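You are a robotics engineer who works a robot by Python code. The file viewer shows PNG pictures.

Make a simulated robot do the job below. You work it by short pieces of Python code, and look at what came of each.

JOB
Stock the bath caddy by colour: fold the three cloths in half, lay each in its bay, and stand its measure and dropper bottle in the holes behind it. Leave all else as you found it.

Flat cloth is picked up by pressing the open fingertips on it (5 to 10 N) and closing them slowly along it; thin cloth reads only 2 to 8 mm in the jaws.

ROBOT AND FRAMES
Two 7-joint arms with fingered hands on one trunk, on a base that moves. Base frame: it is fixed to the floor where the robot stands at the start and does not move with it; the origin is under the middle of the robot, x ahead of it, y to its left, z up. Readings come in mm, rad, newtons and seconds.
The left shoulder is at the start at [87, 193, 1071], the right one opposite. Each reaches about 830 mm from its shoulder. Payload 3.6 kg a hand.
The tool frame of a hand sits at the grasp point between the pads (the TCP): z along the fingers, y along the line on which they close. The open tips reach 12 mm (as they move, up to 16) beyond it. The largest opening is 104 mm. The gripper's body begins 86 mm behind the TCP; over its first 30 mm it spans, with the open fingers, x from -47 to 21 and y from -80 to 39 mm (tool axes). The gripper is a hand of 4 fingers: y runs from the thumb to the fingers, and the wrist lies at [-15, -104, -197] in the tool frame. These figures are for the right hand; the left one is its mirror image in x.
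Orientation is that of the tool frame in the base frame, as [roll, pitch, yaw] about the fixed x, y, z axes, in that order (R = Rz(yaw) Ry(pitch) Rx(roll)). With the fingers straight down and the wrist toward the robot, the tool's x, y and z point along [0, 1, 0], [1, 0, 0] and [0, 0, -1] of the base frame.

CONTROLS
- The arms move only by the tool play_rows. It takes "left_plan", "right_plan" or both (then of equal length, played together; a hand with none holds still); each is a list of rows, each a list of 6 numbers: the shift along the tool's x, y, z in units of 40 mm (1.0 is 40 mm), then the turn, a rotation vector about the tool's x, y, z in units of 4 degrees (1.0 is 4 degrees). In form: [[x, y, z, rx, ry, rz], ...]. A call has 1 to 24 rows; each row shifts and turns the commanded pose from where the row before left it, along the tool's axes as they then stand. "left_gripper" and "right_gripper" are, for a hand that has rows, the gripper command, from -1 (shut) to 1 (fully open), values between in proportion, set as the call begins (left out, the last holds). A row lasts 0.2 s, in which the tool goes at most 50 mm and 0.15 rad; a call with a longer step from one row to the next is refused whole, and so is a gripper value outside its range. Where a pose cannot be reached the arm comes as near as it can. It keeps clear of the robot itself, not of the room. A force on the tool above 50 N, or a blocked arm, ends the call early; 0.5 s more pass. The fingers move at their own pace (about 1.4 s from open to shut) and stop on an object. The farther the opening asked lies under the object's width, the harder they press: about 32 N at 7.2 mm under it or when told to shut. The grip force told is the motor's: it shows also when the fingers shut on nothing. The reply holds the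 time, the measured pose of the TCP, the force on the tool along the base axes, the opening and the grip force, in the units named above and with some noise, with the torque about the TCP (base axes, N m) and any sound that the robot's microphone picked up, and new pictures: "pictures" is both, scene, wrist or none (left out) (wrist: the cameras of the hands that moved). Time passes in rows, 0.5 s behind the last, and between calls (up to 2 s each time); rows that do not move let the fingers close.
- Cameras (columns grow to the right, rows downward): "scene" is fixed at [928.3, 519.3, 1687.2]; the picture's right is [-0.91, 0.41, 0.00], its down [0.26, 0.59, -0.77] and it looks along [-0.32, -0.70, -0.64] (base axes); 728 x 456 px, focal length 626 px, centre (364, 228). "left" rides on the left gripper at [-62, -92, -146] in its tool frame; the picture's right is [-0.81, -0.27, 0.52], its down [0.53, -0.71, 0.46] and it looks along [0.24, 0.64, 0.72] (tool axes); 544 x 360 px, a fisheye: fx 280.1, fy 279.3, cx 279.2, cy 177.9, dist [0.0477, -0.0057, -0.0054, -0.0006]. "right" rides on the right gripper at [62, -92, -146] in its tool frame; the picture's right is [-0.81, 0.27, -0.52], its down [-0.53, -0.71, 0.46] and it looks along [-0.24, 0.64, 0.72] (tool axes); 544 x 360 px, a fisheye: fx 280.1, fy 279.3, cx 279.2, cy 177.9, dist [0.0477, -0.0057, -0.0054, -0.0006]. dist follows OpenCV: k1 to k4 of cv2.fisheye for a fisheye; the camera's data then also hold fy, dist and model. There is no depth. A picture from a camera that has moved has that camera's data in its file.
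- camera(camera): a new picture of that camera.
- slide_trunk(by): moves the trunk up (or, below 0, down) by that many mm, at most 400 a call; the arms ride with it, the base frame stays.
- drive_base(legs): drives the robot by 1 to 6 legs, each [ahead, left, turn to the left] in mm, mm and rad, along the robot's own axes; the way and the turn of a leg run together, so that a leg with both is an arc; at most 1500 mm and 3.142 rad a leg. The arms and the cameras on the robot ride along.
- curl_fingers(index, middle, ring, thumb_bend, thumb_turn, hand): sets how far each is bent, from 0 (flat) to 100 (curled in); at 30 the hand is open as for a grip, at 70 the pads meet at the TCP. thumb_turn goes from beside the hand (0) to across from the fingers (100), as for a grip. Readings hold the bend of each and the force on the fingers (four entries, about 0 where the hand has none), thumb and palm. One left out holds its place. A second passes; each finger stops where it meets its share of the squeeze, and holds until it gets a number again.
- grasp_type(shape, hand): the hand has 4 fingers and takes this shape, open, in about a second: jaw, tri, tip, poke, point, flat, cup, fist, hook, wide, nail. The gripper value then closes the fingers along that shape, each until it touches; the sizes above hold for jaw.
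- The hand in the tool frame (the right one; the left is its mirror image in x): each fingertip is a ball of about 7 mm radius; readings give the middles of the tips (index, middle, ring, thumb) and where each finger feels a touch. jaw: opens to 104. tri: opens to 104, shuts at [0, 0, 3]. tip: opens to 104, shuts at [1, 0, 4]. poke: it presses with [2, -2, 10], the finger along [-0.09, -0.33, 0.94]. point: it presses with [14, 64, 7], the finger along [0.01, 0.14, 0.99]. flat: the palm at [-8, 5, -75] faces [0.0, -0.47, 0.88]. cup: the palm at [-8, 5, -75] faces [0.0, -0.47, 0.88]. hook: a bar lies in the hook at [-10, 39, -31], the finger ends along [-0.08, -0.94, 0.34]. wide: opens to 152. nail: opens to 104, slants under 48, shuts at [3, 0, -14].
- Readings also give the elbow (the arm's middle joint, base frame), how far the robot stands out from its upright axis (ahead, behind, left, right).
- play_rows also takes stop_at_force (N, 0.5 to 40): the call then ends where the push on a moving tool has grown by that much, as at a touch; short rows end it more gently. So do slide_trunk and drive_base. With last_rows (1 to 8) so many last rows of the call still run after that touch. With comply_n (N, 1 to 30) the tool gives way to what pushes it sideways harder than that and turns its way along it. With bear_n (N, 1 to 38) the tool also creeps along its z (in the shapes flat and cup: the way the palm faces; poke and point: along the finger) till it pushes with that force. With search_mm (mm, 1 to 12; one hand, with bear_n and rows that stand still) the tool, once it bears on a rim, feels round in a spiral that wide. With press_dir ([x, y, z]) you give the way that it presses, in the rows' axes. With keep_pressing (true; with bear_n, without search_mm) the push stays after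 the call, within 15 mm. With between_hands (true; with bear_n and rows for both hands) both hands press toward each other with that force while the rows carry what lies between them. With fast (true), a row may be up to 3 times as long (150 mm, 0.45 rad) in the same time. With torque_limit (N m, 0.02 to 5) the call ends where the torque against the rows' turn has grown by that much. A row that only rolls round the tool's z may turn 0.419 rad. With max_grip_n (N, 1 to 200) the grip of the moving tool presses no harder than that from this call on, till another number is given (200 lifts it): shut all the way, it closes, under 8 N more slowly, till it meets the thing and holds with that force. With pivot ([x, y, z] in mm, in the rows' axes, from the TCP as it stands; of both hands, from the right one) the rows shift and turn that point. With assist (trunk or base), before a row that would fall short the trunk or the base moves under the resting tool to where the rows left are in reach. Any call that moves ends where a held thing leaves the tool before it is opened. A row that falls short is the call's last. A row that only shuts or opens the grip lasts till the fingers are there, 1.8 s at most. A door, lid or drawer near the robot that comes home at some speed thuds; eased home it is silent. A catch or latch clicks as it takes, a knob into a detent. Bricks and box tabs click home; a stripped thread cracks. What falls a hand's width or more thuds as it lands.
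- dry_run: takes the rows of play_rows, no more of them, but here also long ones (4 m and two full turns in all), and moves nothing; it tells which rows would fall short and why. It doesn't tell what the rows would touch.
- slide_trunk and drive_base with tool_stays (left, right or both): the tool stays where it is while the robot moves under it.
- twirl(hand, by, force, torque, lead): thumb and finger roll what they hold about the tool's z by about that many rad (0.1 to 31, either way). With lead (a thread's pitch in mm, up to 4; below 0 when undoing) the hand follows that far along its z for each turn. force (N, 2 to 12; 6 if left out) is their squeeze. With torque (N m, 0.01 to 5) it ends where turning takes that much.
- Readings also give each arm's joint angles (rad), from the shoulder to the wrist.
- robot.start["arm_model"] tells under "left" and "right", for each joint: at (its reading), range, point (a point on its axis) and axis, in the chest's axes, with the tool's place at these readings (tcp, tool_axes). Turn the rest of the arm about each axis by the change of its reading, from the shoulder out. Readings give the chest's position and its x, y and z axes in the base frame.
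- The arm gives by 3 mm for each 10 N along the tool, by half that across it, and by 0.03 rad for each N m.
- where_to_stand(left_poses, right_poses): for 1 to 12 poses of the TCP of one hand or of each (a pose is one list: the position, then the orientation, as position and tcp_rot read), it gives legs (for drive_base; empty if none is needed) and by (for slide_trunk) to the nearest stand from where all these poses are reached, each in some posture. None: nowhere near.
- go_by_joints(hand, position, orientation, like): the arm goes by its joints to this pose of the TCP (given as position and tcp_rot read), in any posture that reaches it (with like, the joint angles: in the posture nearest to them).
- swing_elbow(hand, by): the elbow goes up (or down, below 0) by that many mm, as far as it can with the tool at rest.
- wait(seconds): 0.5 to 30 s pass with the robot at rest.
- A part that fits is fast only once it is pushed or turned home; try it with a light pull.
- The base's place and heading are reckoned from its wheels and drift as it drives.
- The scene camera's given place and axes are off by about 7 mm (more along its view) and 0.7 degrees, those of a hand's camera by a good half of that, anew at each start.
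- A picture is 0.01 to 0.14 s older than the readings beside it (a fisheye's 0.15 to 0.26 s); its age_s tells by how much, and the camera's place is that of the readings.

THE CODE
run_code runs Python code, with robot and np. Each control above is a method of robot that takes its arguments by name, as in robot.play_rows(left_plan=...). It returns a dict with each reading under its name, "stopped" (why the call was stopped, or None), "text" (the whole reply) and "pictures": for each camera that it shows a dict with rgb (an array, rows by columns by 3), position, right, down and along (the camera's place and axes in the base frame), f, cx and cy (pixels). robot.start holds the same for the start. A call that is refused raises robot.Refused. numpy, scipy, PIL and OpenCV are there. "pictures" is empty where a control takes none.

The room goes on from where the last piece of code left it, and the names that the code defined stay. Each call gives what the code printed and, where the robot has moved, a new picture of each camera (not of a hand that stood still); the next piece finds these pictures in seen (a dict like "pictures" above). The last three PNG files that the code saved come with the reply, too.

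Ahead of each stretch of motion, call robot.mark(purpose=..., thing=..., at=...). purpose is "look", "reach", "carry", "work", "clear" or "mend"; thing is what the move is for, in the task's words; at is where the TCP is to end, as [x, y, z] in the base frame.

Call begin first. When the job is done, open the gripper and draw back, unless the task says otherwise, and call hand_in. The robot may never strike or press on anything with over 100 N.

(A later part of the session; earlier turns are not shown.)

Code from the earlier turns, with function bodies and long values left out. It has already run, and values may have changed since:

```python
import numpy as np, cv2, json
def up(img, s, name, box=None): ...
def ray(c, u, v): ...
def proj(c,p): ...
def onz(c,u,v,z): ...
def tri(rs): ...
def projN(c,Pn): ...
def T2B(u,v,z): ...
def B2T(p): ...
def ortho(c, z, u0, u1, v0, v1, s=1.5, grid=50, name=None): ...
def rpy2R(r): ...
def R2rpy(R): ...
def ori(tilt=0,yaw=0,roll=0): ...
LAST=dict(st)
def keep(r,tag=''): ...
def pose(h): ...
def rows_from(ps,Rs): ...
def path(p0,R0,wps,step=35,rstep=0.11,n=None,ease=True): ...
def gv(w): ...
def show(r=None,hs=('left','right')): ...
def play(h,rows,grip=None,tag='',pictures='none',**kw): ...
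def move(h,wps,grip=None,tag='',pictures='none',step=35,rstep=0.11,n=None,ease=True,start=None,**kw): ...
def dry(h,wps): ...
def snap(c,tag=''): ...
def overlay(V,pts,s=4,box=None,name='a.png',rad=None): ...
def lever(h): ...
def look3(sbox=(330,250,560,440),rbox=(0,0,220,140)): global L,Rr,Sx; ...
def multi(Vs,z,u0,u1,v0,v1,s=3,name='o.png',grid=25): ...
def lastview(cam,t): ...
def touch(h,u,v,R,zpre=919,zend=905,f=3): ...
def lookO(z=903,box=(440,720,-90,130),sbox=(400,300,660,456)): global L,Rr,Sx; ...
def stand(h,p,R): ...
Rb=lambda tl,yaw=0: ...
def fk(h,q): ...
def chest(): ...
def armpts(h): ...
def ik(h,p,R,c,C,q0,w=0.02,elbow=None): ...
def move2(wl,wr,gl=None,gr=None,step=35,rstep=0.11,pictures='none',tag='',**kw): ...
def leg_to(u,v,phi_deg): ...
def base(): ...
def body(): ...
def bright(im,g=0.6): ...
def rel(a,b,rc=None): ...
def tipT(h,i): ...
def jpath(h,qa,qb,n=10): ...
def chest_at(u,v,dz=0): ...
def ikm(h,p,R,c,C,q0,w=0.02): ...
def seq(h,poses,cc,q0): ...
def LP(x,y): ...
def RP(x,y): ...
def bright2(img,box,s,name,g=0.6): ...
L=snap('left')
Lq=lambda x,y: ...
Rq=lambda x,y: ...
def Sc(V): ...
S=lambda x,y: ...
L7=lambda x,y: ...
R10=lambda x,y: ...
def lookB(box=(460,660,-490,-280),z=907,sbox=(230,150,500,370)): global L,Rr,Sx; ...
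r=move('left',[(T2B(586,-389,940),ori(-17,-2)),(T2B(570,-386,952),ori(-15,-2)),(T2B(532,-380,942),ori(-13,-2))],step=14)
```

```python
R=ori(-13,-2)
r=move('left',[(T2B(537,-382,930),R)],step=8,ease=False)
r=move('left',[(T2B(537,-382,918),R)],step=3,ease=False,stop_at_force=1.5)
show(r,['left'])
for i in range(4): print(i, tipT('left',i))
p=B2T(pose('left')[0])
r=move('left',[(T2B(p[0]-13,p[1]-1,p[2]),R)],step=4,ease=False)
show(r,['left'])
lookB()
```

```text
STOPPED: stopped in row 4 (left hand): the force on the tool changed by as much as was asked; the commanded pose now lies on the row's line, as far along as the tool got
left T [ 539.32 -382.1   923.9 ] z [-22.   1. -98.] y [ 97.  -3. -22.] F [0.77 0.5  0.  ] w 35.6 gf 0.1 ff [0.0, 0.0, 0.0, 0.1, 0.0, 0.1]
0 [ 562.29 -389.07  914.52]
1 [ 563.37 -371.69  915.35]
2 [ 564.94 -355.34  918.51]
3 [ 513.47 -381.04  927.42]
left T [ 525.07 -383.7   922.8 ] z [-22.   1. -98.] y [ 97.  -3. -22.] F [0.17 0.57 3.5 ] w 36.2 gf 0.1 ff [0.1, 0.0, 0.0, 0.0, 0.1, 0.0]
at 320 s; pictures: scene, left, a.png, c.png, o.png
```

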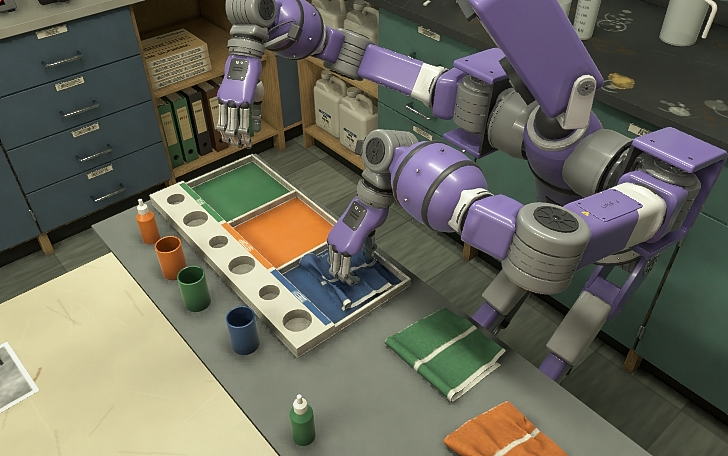

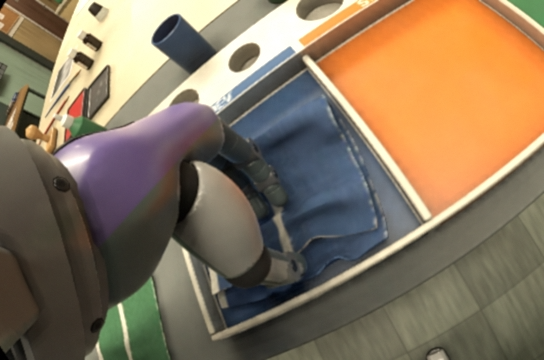

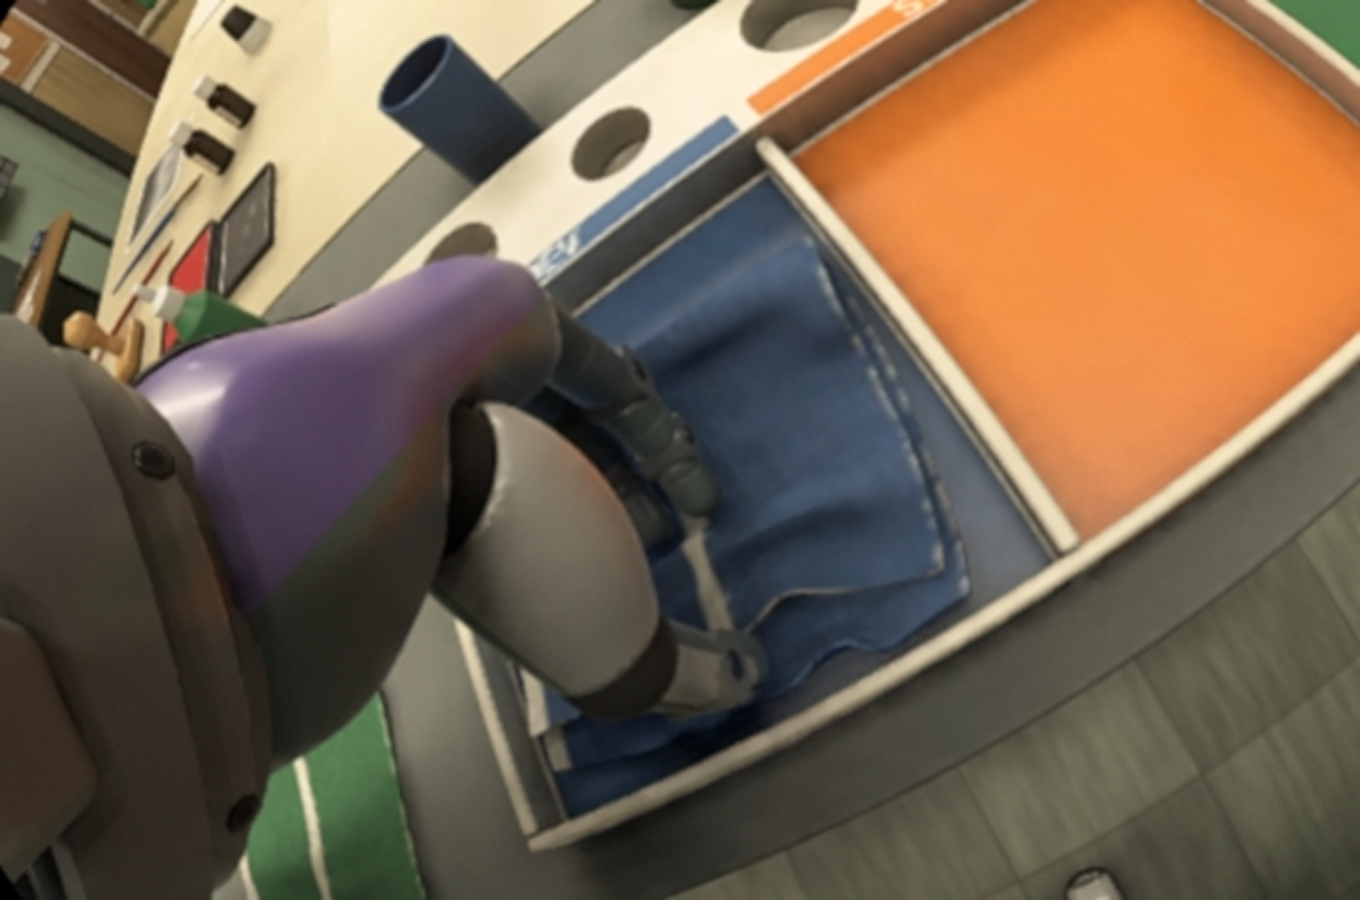

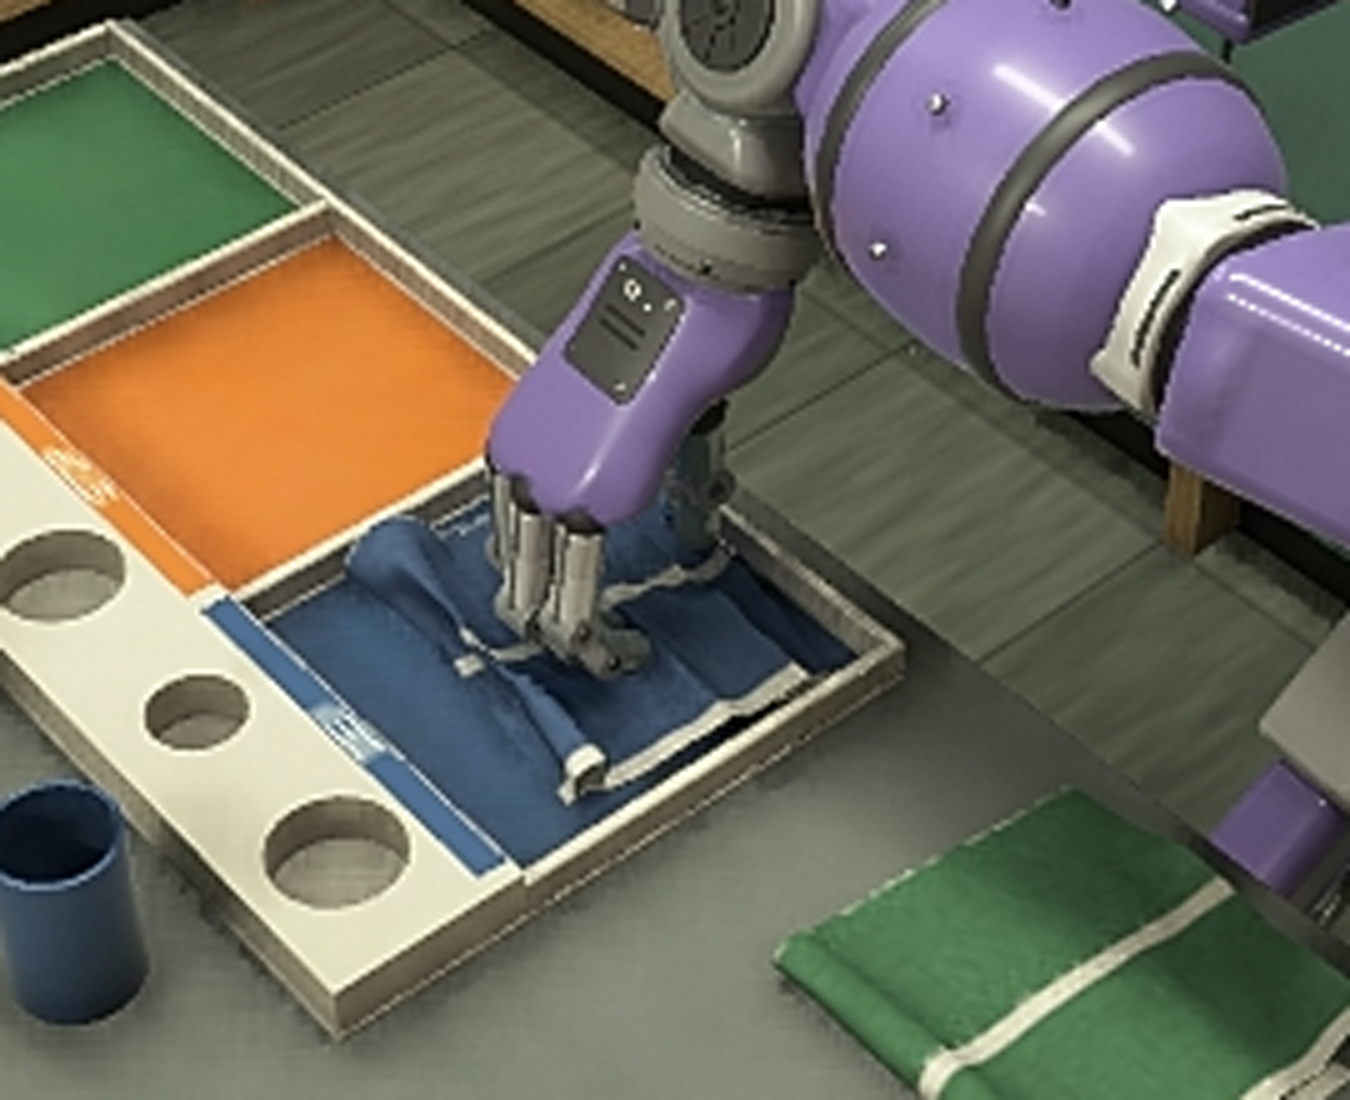

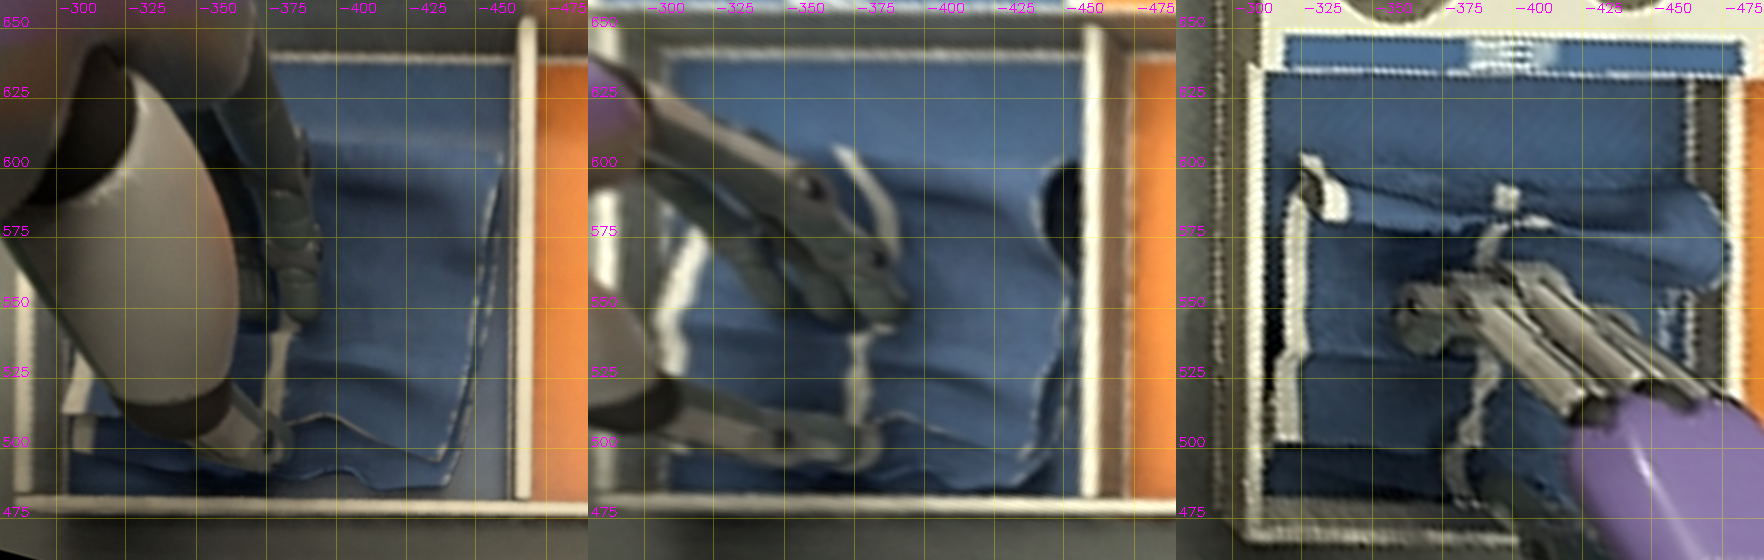

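```python
p=B2T(pose('left')[0])
R=ori(-13,3)
r=move('left',[(T2B(p[0]+17,p[1]-2,922.8),R)],step=5,ease=False)
show(r,['left'])
p=B2T(pose('left')[0])
r=move('left',[(T2B(p[0]-1,p[1],925.0),R),(T2B(p[0]-11,p[1],925.2),R)],step=4,ease=False)
show(r,['left'])
for i in range(4): print(i, tipT('left',i))
lookB()
```

```text
left T [ 541.27 -384.98  923.9 ] z [-22.  -1. -97.] y [ 97.   4. -22.] F [-0.42  0.33  3.4 ] w 36.0 gf 0.1 ff [0.0, 0.0, 0.1, 0.1, 0.1, 0.0]
left T [ 529.84 -384.49  926.  ] z [-23.  -2. -97.] y [ 97.   5. -23.] F [0.4 0.3 0.5] w 35.3 gf 0.1 ff [0.0, 0.0, 0.0, 0.0, 0.1, 0.2]
0 [ 555.14 -390.48  915.44]
1 [ 552.84 -372.07  917.23]
2 [ 553.   -355.63  920.33]
3 [ 504.03 -385.66  929.7 ]
at 323 s; pictures: scene, left, a.png, c.png, o.png
```

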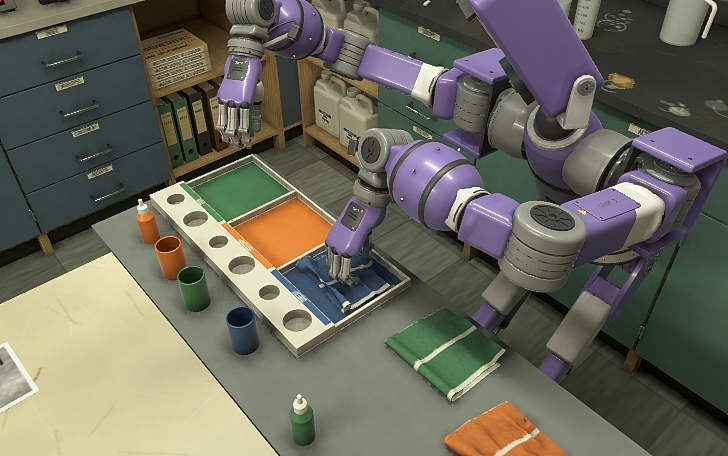

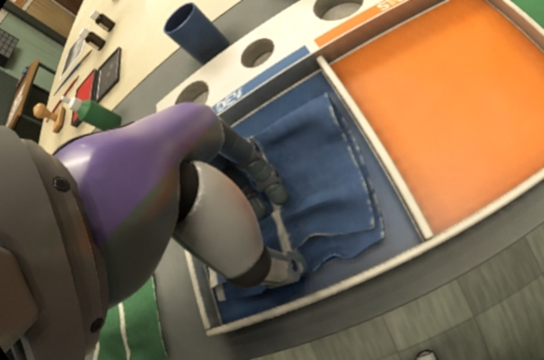

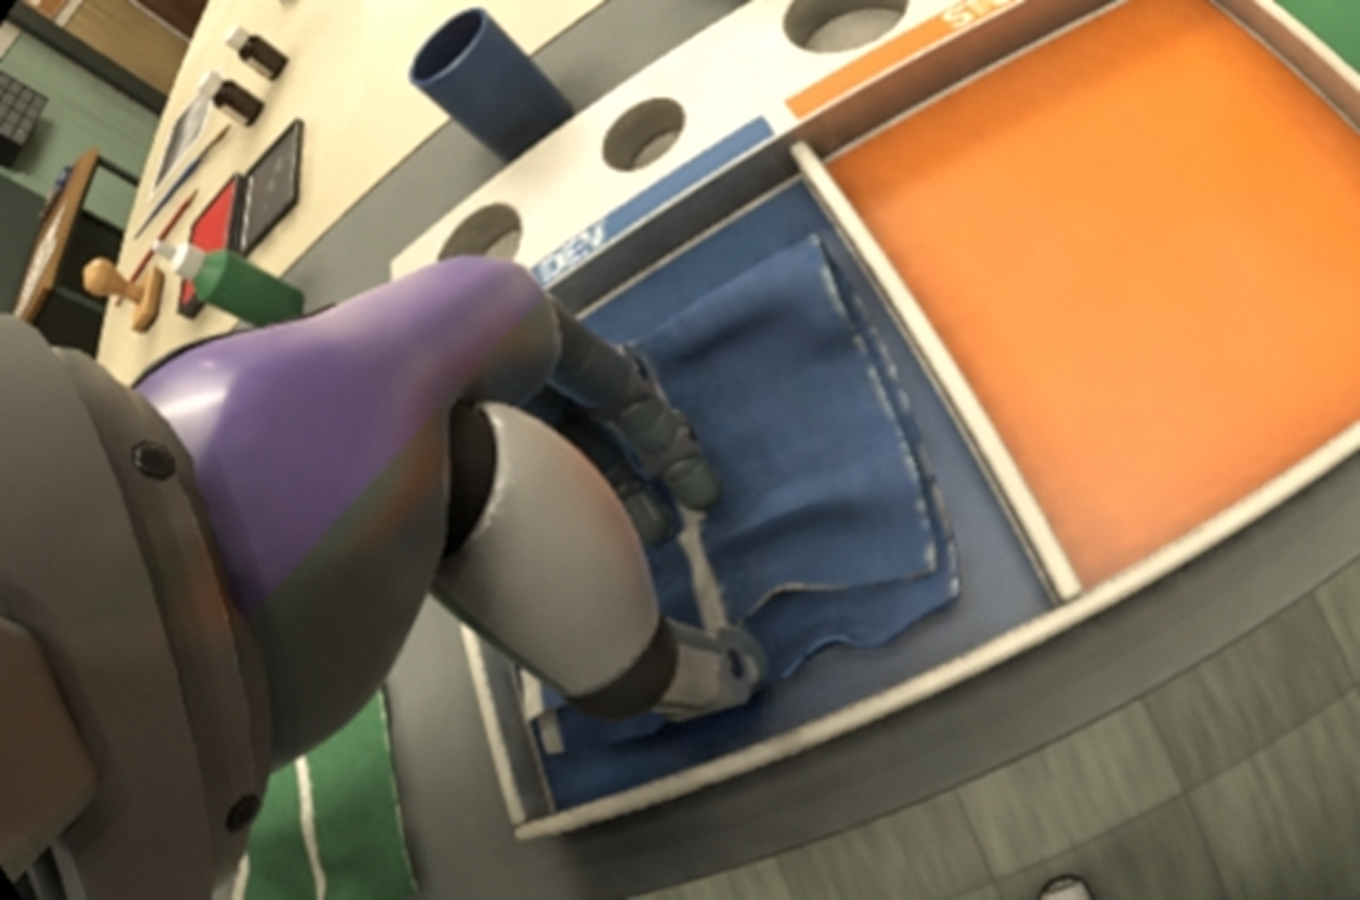

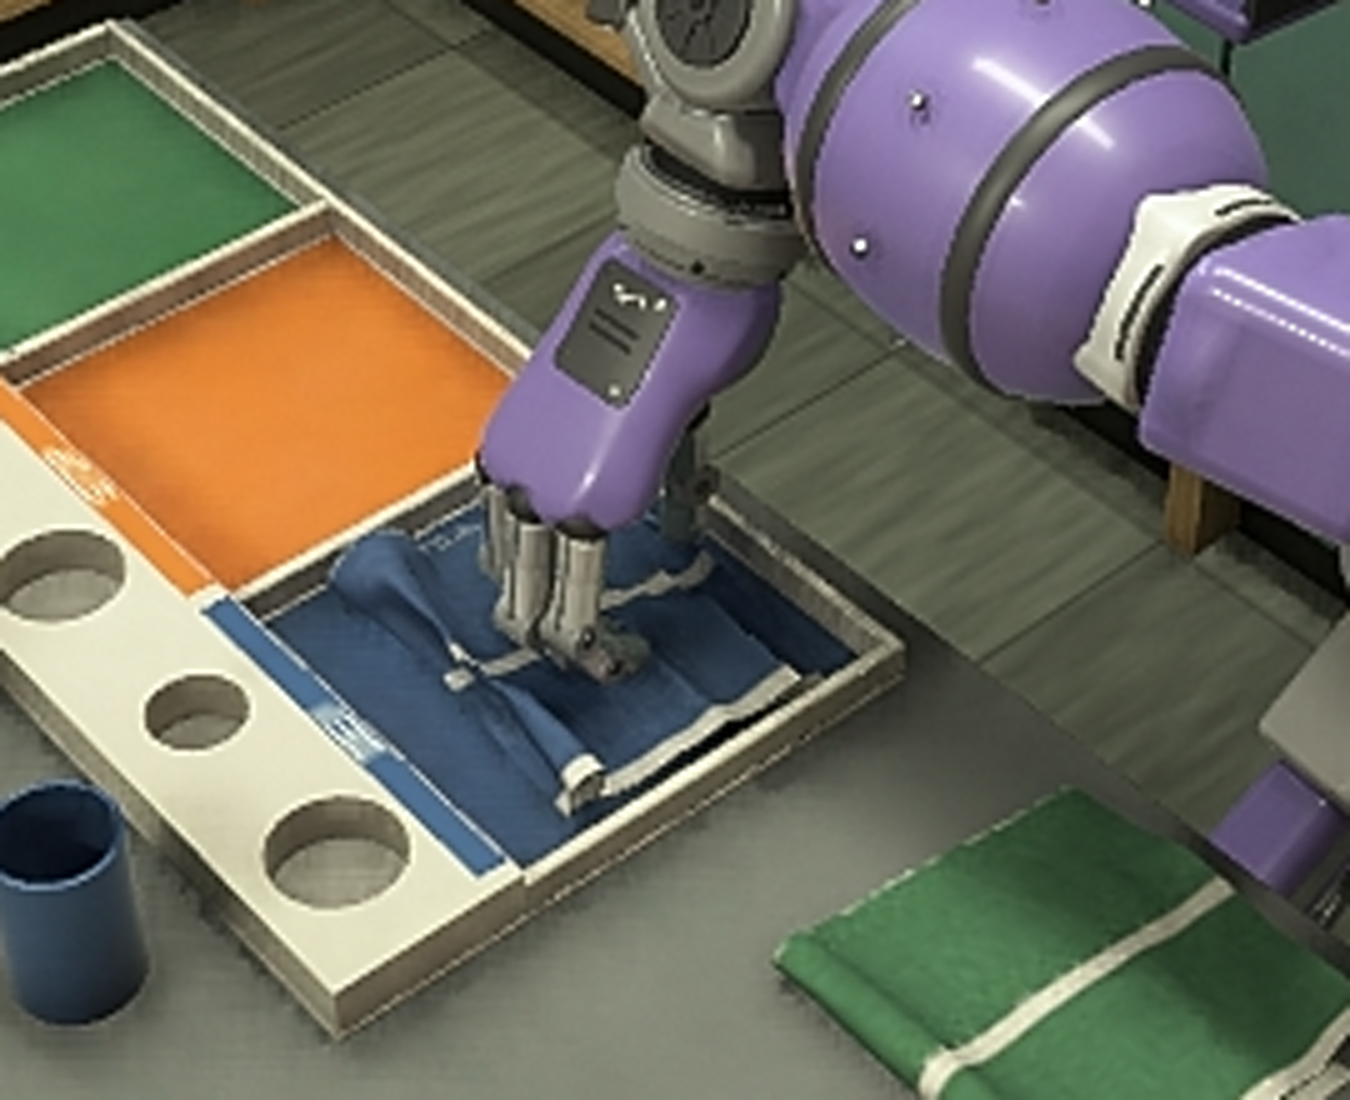

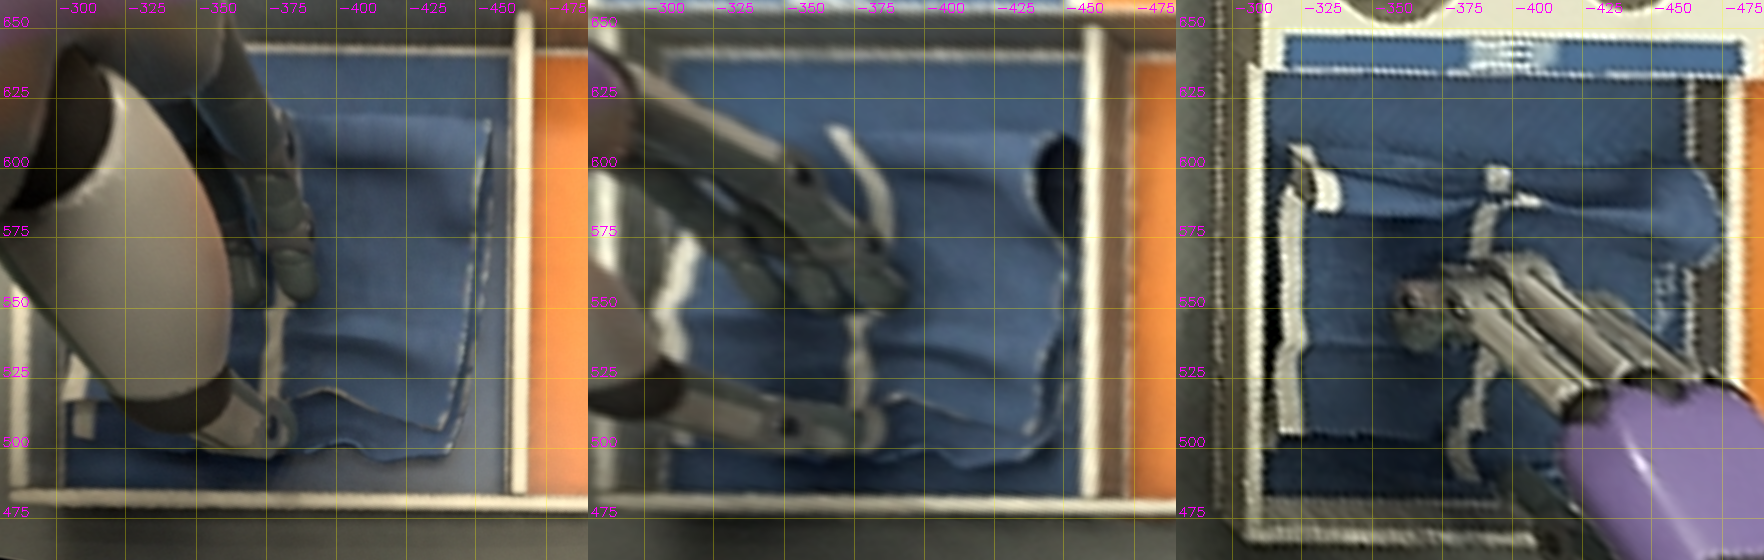

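```python
Sx=snap('scene')
ims=[snap('scene')['rgb'].astype(float) for _ in range(4)]
av=np.mean(ims,0).astype(np.uint8)
bright2(av,(280,240,520,420),6,'c.png',1.0) if False else up(av,6,'c.png',(280,240,520,420))
Rr=snap('right'); up(Rr['rgb'],2.5,'b.png')
```

```text
at 323 s; pictures: c.png, b.png
```

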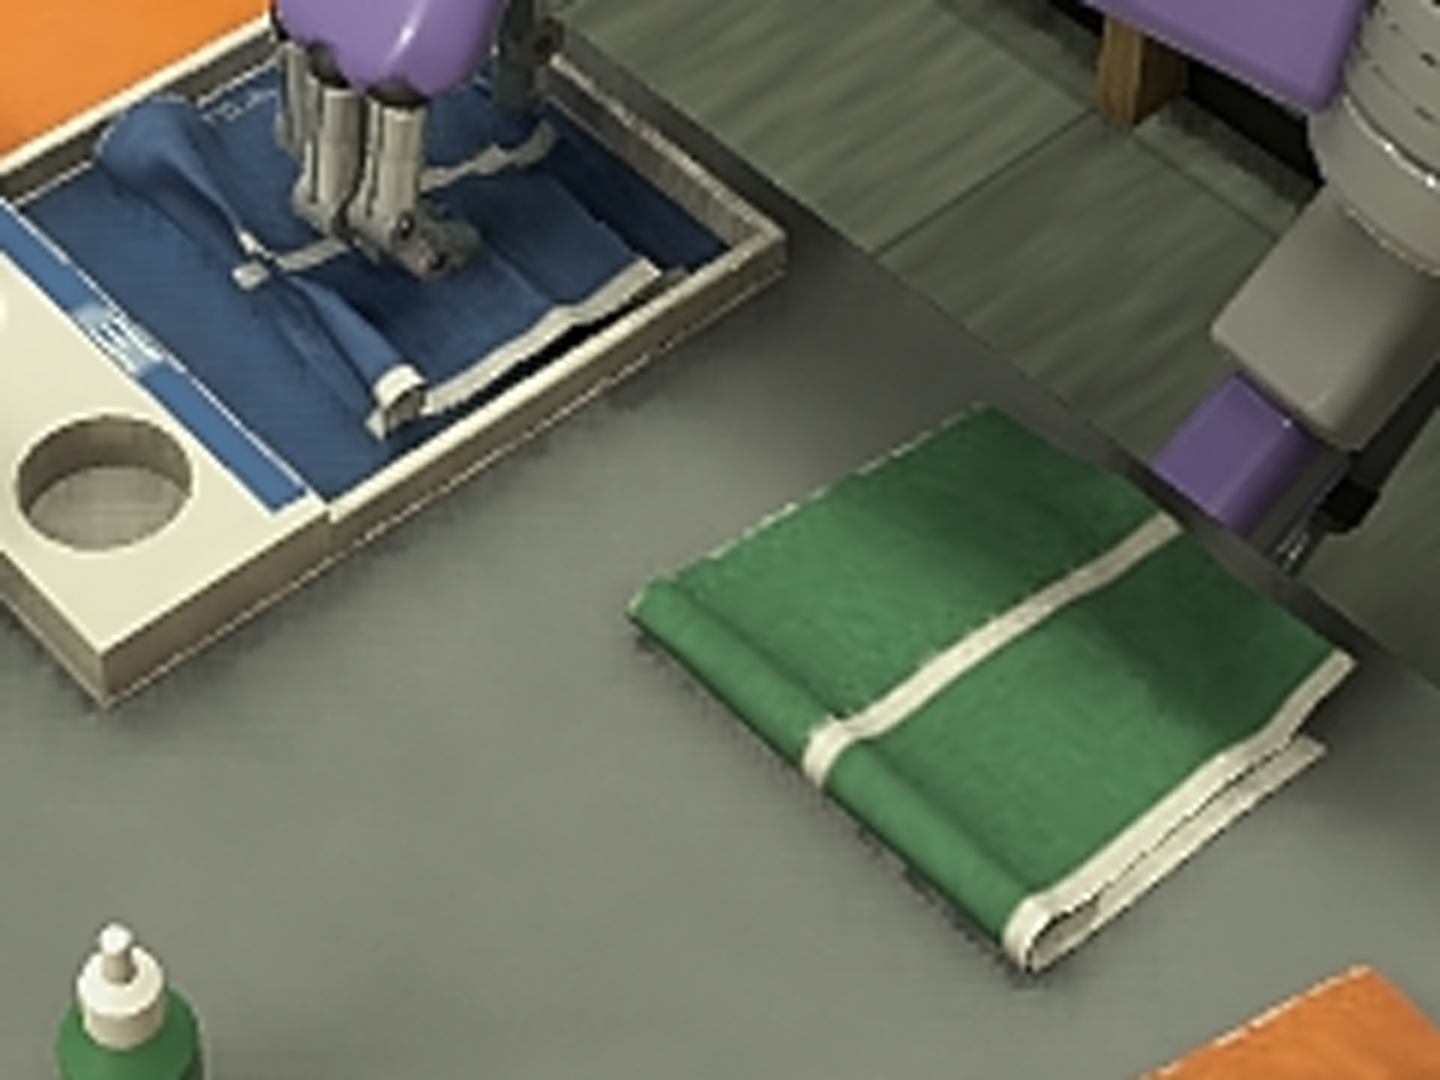

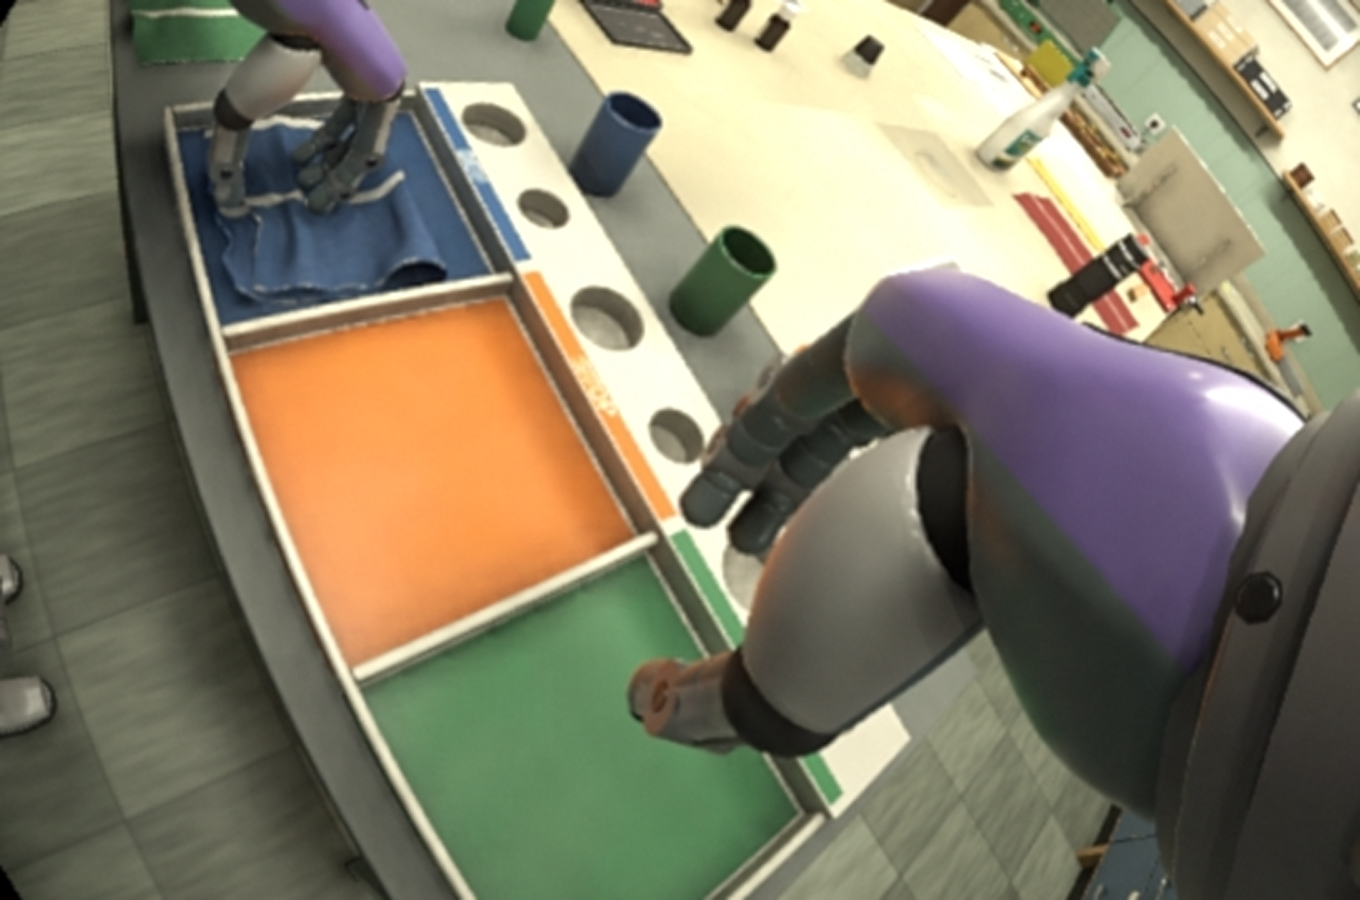

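```python
V=dict(Sx); V['rgb']=av
multi([Sc(V)],906,440,720,-260,130,s=3.5)
print(base())
```

```text
(array([  68.19, -263.05]), -1.1)
at 323 s; pictures: o.png
```

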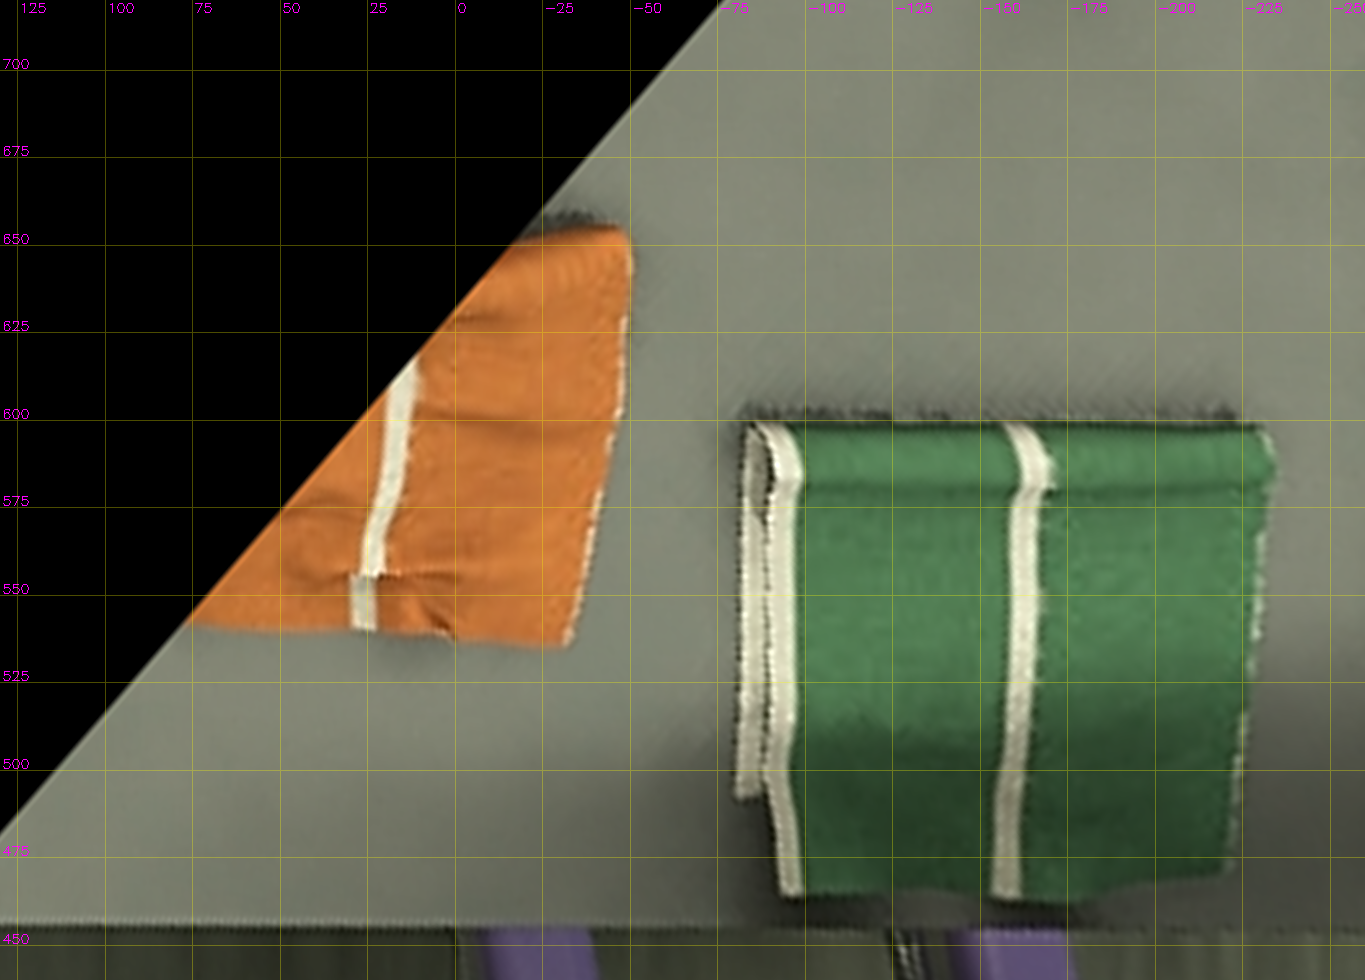

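```python
cc=chest()
print('right'); q=seq('right',[('a',T2B(560,-520,1050),ori(0,25)),('b',T2B(580,-300,1020),ori(0,8)),('hover',T2B(600,-157,975),ori(1.5,-2)),('pick',T2B(600,-157,912),ori(1.5,-2)),('pick2',T2B(565,-157,912),ori(1.5,-2)),('lift',T2B(540,-170,1060),ori(0,0)),
  ('mid',T2B(500,-450,1070),ori(0,10)),('p0',T2B(470,-712,1040),ori(-2,12)),('p1',T2B(505,-712,1009),ori(-9,9)),('p2',T2B(566,-712,960),ori(-22,4)),('p3',T2B(597,-712,926),ori(-28,0))],cc,LAST['right_joint angles'])
print('left'); q=seq('left',[('a',T2B(535,-380,990),ori(-8,0)),('b',T2B(580,-100,1050),ori(0,0)),('hover',T2B(620,110,1040),ori(1.5,-4)),('hover2',T2B(650,20,975),ori(1.5,-6)),('pick',T2B(650,20,912),ori(1.5,-6))],cc,LAST['left_joint angles'])
```

```text
right
a          [2.26, 1.18, -1.06, 1.93, 1.61, -1.5, 0.33] err 0.0 el [ 285. -737. 1094.] min margin 0.51 j6
b          [2.49, 0.57, -1.44, 1.95, 1.32, -1.54, 1.24] err 0.0 el [ 409. -604. 1158.] min margin 0.47 j6
hover      [2.5, 0.07, -1.6, 1.61, 1.22, -1.54, 1.57] err 0.0 el [ 445. -454. 1166.] min margin 0.47 j6
pick       [2.37, 0.07, -1.66, 1.66, 1.09, -1.51, 1.64] err 0.0 el [ 456. -455. 1127.] min margin 0.47 j2
pick2      [2.45, 0.07, -1.71, 1.78, 1.15, -1.51, 1.77] err 0.0 el [ 451. -454. 1148.] min margin 0.47 j2
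lift       [2.65, 0.12, -1.45, 1.71, 1.42, -1.68, 1.55] err 0.0 el [ 424. -471. 1215.] min margin 0.32 j1
mid        [2.54, 1.08, -1.21, 2.21, 1.59, -1.64, 0.95] err 0.0 el [ 299. -721. 1137.] min margin 0.31 j4
p0         [2.1, 1.67, -0.92, 1.84, 1.76, -1.51, -0.0] err 0.0 el [ 135. -768. 1085.] min margin 0.49 j6
p1         [2.47, 1.52, -1.38, 1.74, 1.64, -1.56, 0.06] err 0.0 el [ 182. -767. 1085.] min margin 0.44 j6
p2         [2.49, 1.24, -1.62, 1.41, 1.61, -1.57, 0.09] err 0.0 el [ 266. -744. 1106.] min margin 0.43 j6
p3         [2.48, 1.08, -1.78, 1.18, 1.67, -1.53, 0.08] err 0.0 el [ 310. -720. 1113.] min margin 0.48 j6
left
a          [2.56, 0.09, -1.56, 1.69, 1.46, -1.6, 1.61] err 0.0 el [ 445.  -76. 1187.] min margin 0.40 j1
b          [2.54, 0.93, -1.39, 2.03, 1.4, -1.61, 1.1] err 0.0 el [ 354.  158. 1147.] min margin 0.39 j6
hover      [2.46, 1.29, -1.38, 1.69, 1.48, -1.39, 0.35] err 0.0 el [ 268.  219. 1105.] min margin 0.51 j1
hover2     [2.34, 1.16, -1.45, 1.81, 1.33, -1.25, 0.6] err 0.0 el [ 309.  201. 1095.] min margin 0.63 j1
pick       [2.22, 1.19, -1.51, 1.86, 1.23, -1.12, 0.66] err 0.0 el [ 303.  206. 1076.] min margin 0.66 j4
at 323 s; pictures: none, as the robot has not moved
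```

```python
robot.mark(purpose='reach',thing='green cloth',at=list(T2B(604,-157,960)))
wl=[(T2B(531,-384,975),ori(-10,3)),(T2B(560,-250,1040),ori(-4,0)),(T2B(600,-50,1050),ori(0,-2)),(T2B(625,115,1030),ori(1.5,-4))]
wr=[(T2B(555,-600,1055),ori(0,27)),(T2B(585,-330,1020),ori(0,8)),(T2B(602,-185,985),ori(1.5,-1)),(T2B(604,-157,960),ori(1.5,-2))]
r=move2(wl,wr,gl=gv(56),gr=gv(56),step=38,max_grip_n=200)
show(r)
for i in range(4): print(i, tipT('right',i))
lookB(box=(440,680,-260,110),z=906,sbox=(330,240,600,456))
up(Rr['rgb'],2.5,'a.png')
```

```text
left T [ 627.64  114.04 1033.  ] z [   2.    0. -100.] y [100.  -7.   2.] F [-0.72 -0.31 -0.5 ] w 55.1 gf 0.1 ff [0.0, 0.0, 0.0, 0.0, 0.0, 0.0]
right T [ 604.14 -157.67  961.3 ] z [   3.   -0. -100.] y [100.  -3.   3.] F [ 0.06 -0.85 -0.7 ] w 53.8 gf 0.1 ff [0.0, 0.0, 0.1, 0.0, 0.0, 0.1]
0 [ 639.89 -153.19  958.58]
1 [ 638.77 -169.77  958.78]
2 [ 638.34 -186.36  962.1 ]
3 [ 568.25 -156.74  957.4 ]
at 327 s; pictures: scene, right, left, c.png, a.png
```

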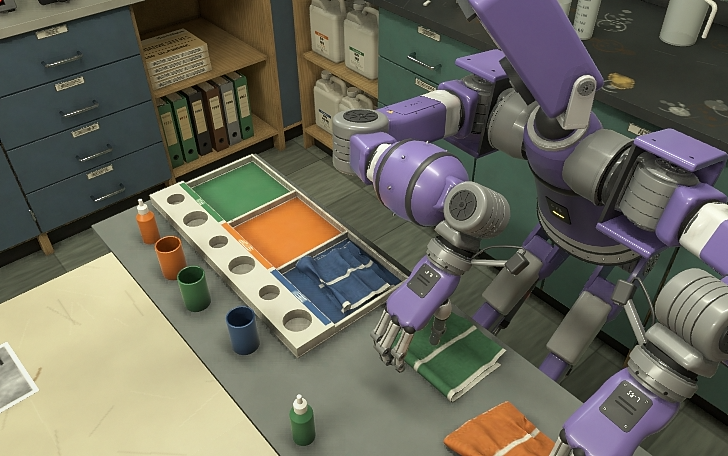

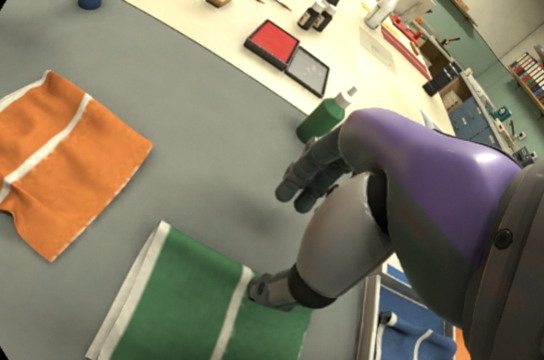

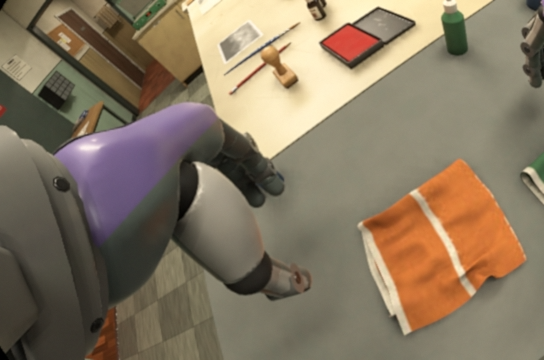

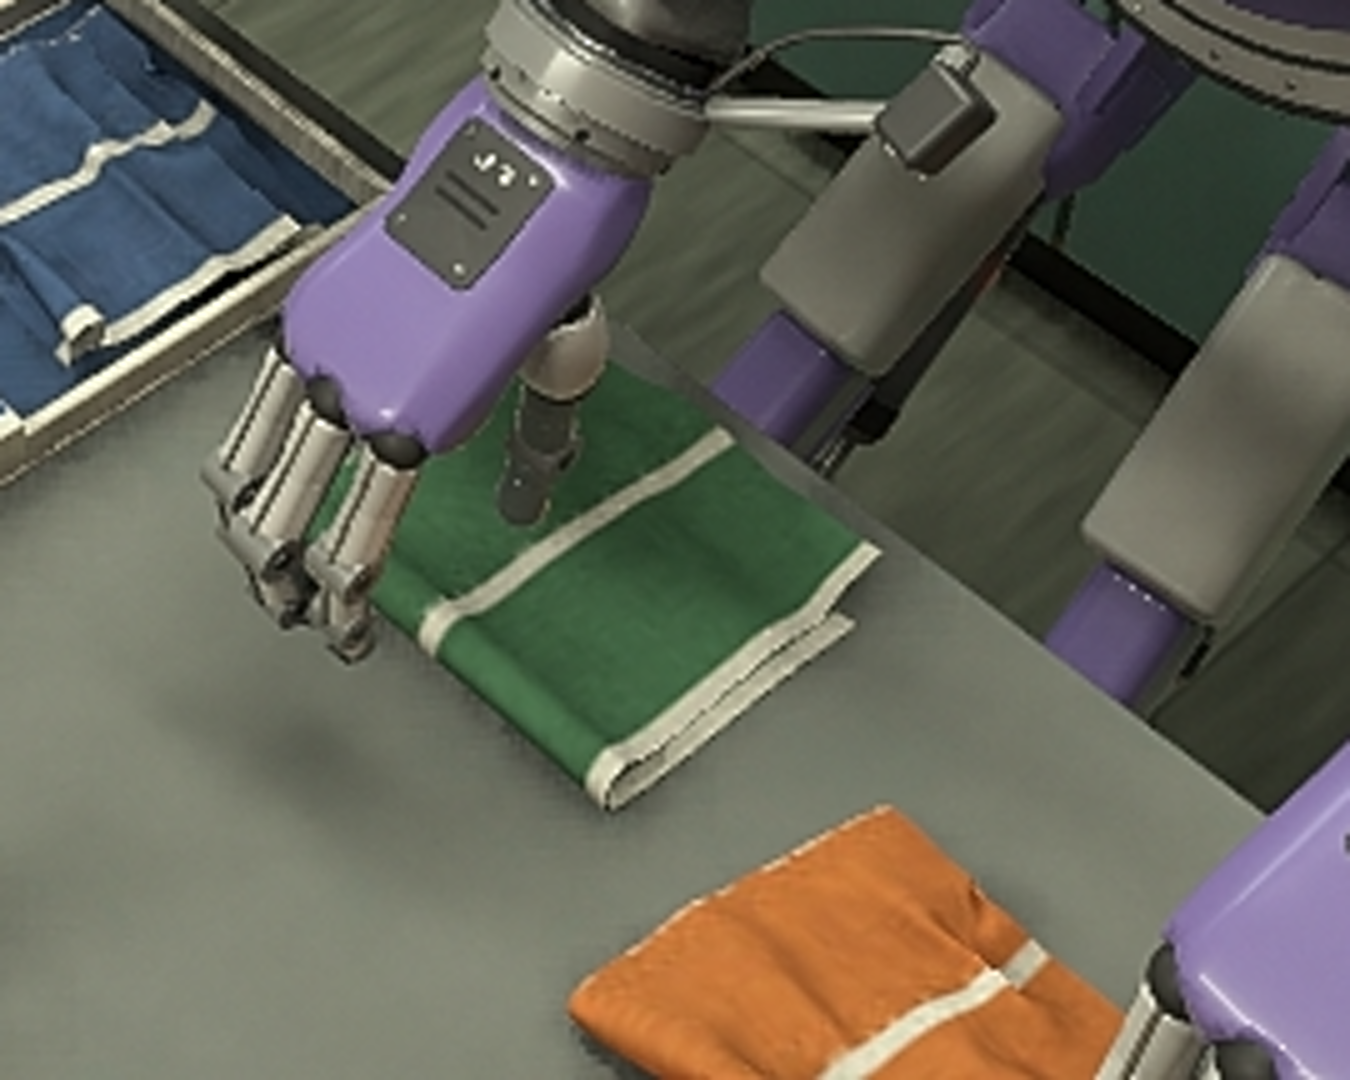

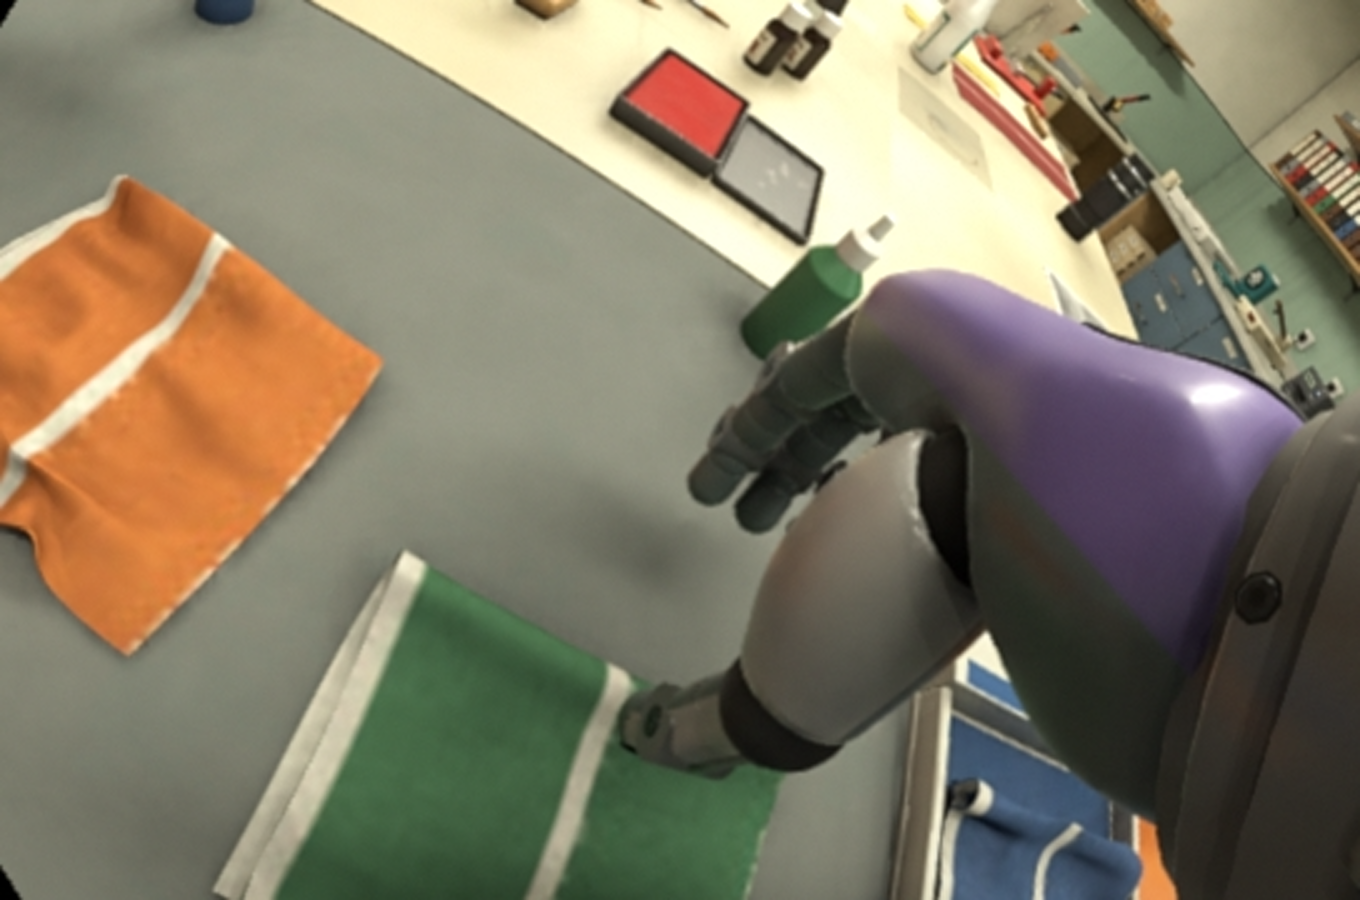

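```python
multi([Rr,L],908,450,690,-250,120,s=2.5)
Lorange=L; Rgreen=Rr
up(L['rgb'],5,'b.png',(320,130,544,360))
```

```text
at 327 s; pictures: o.png, b.png
```

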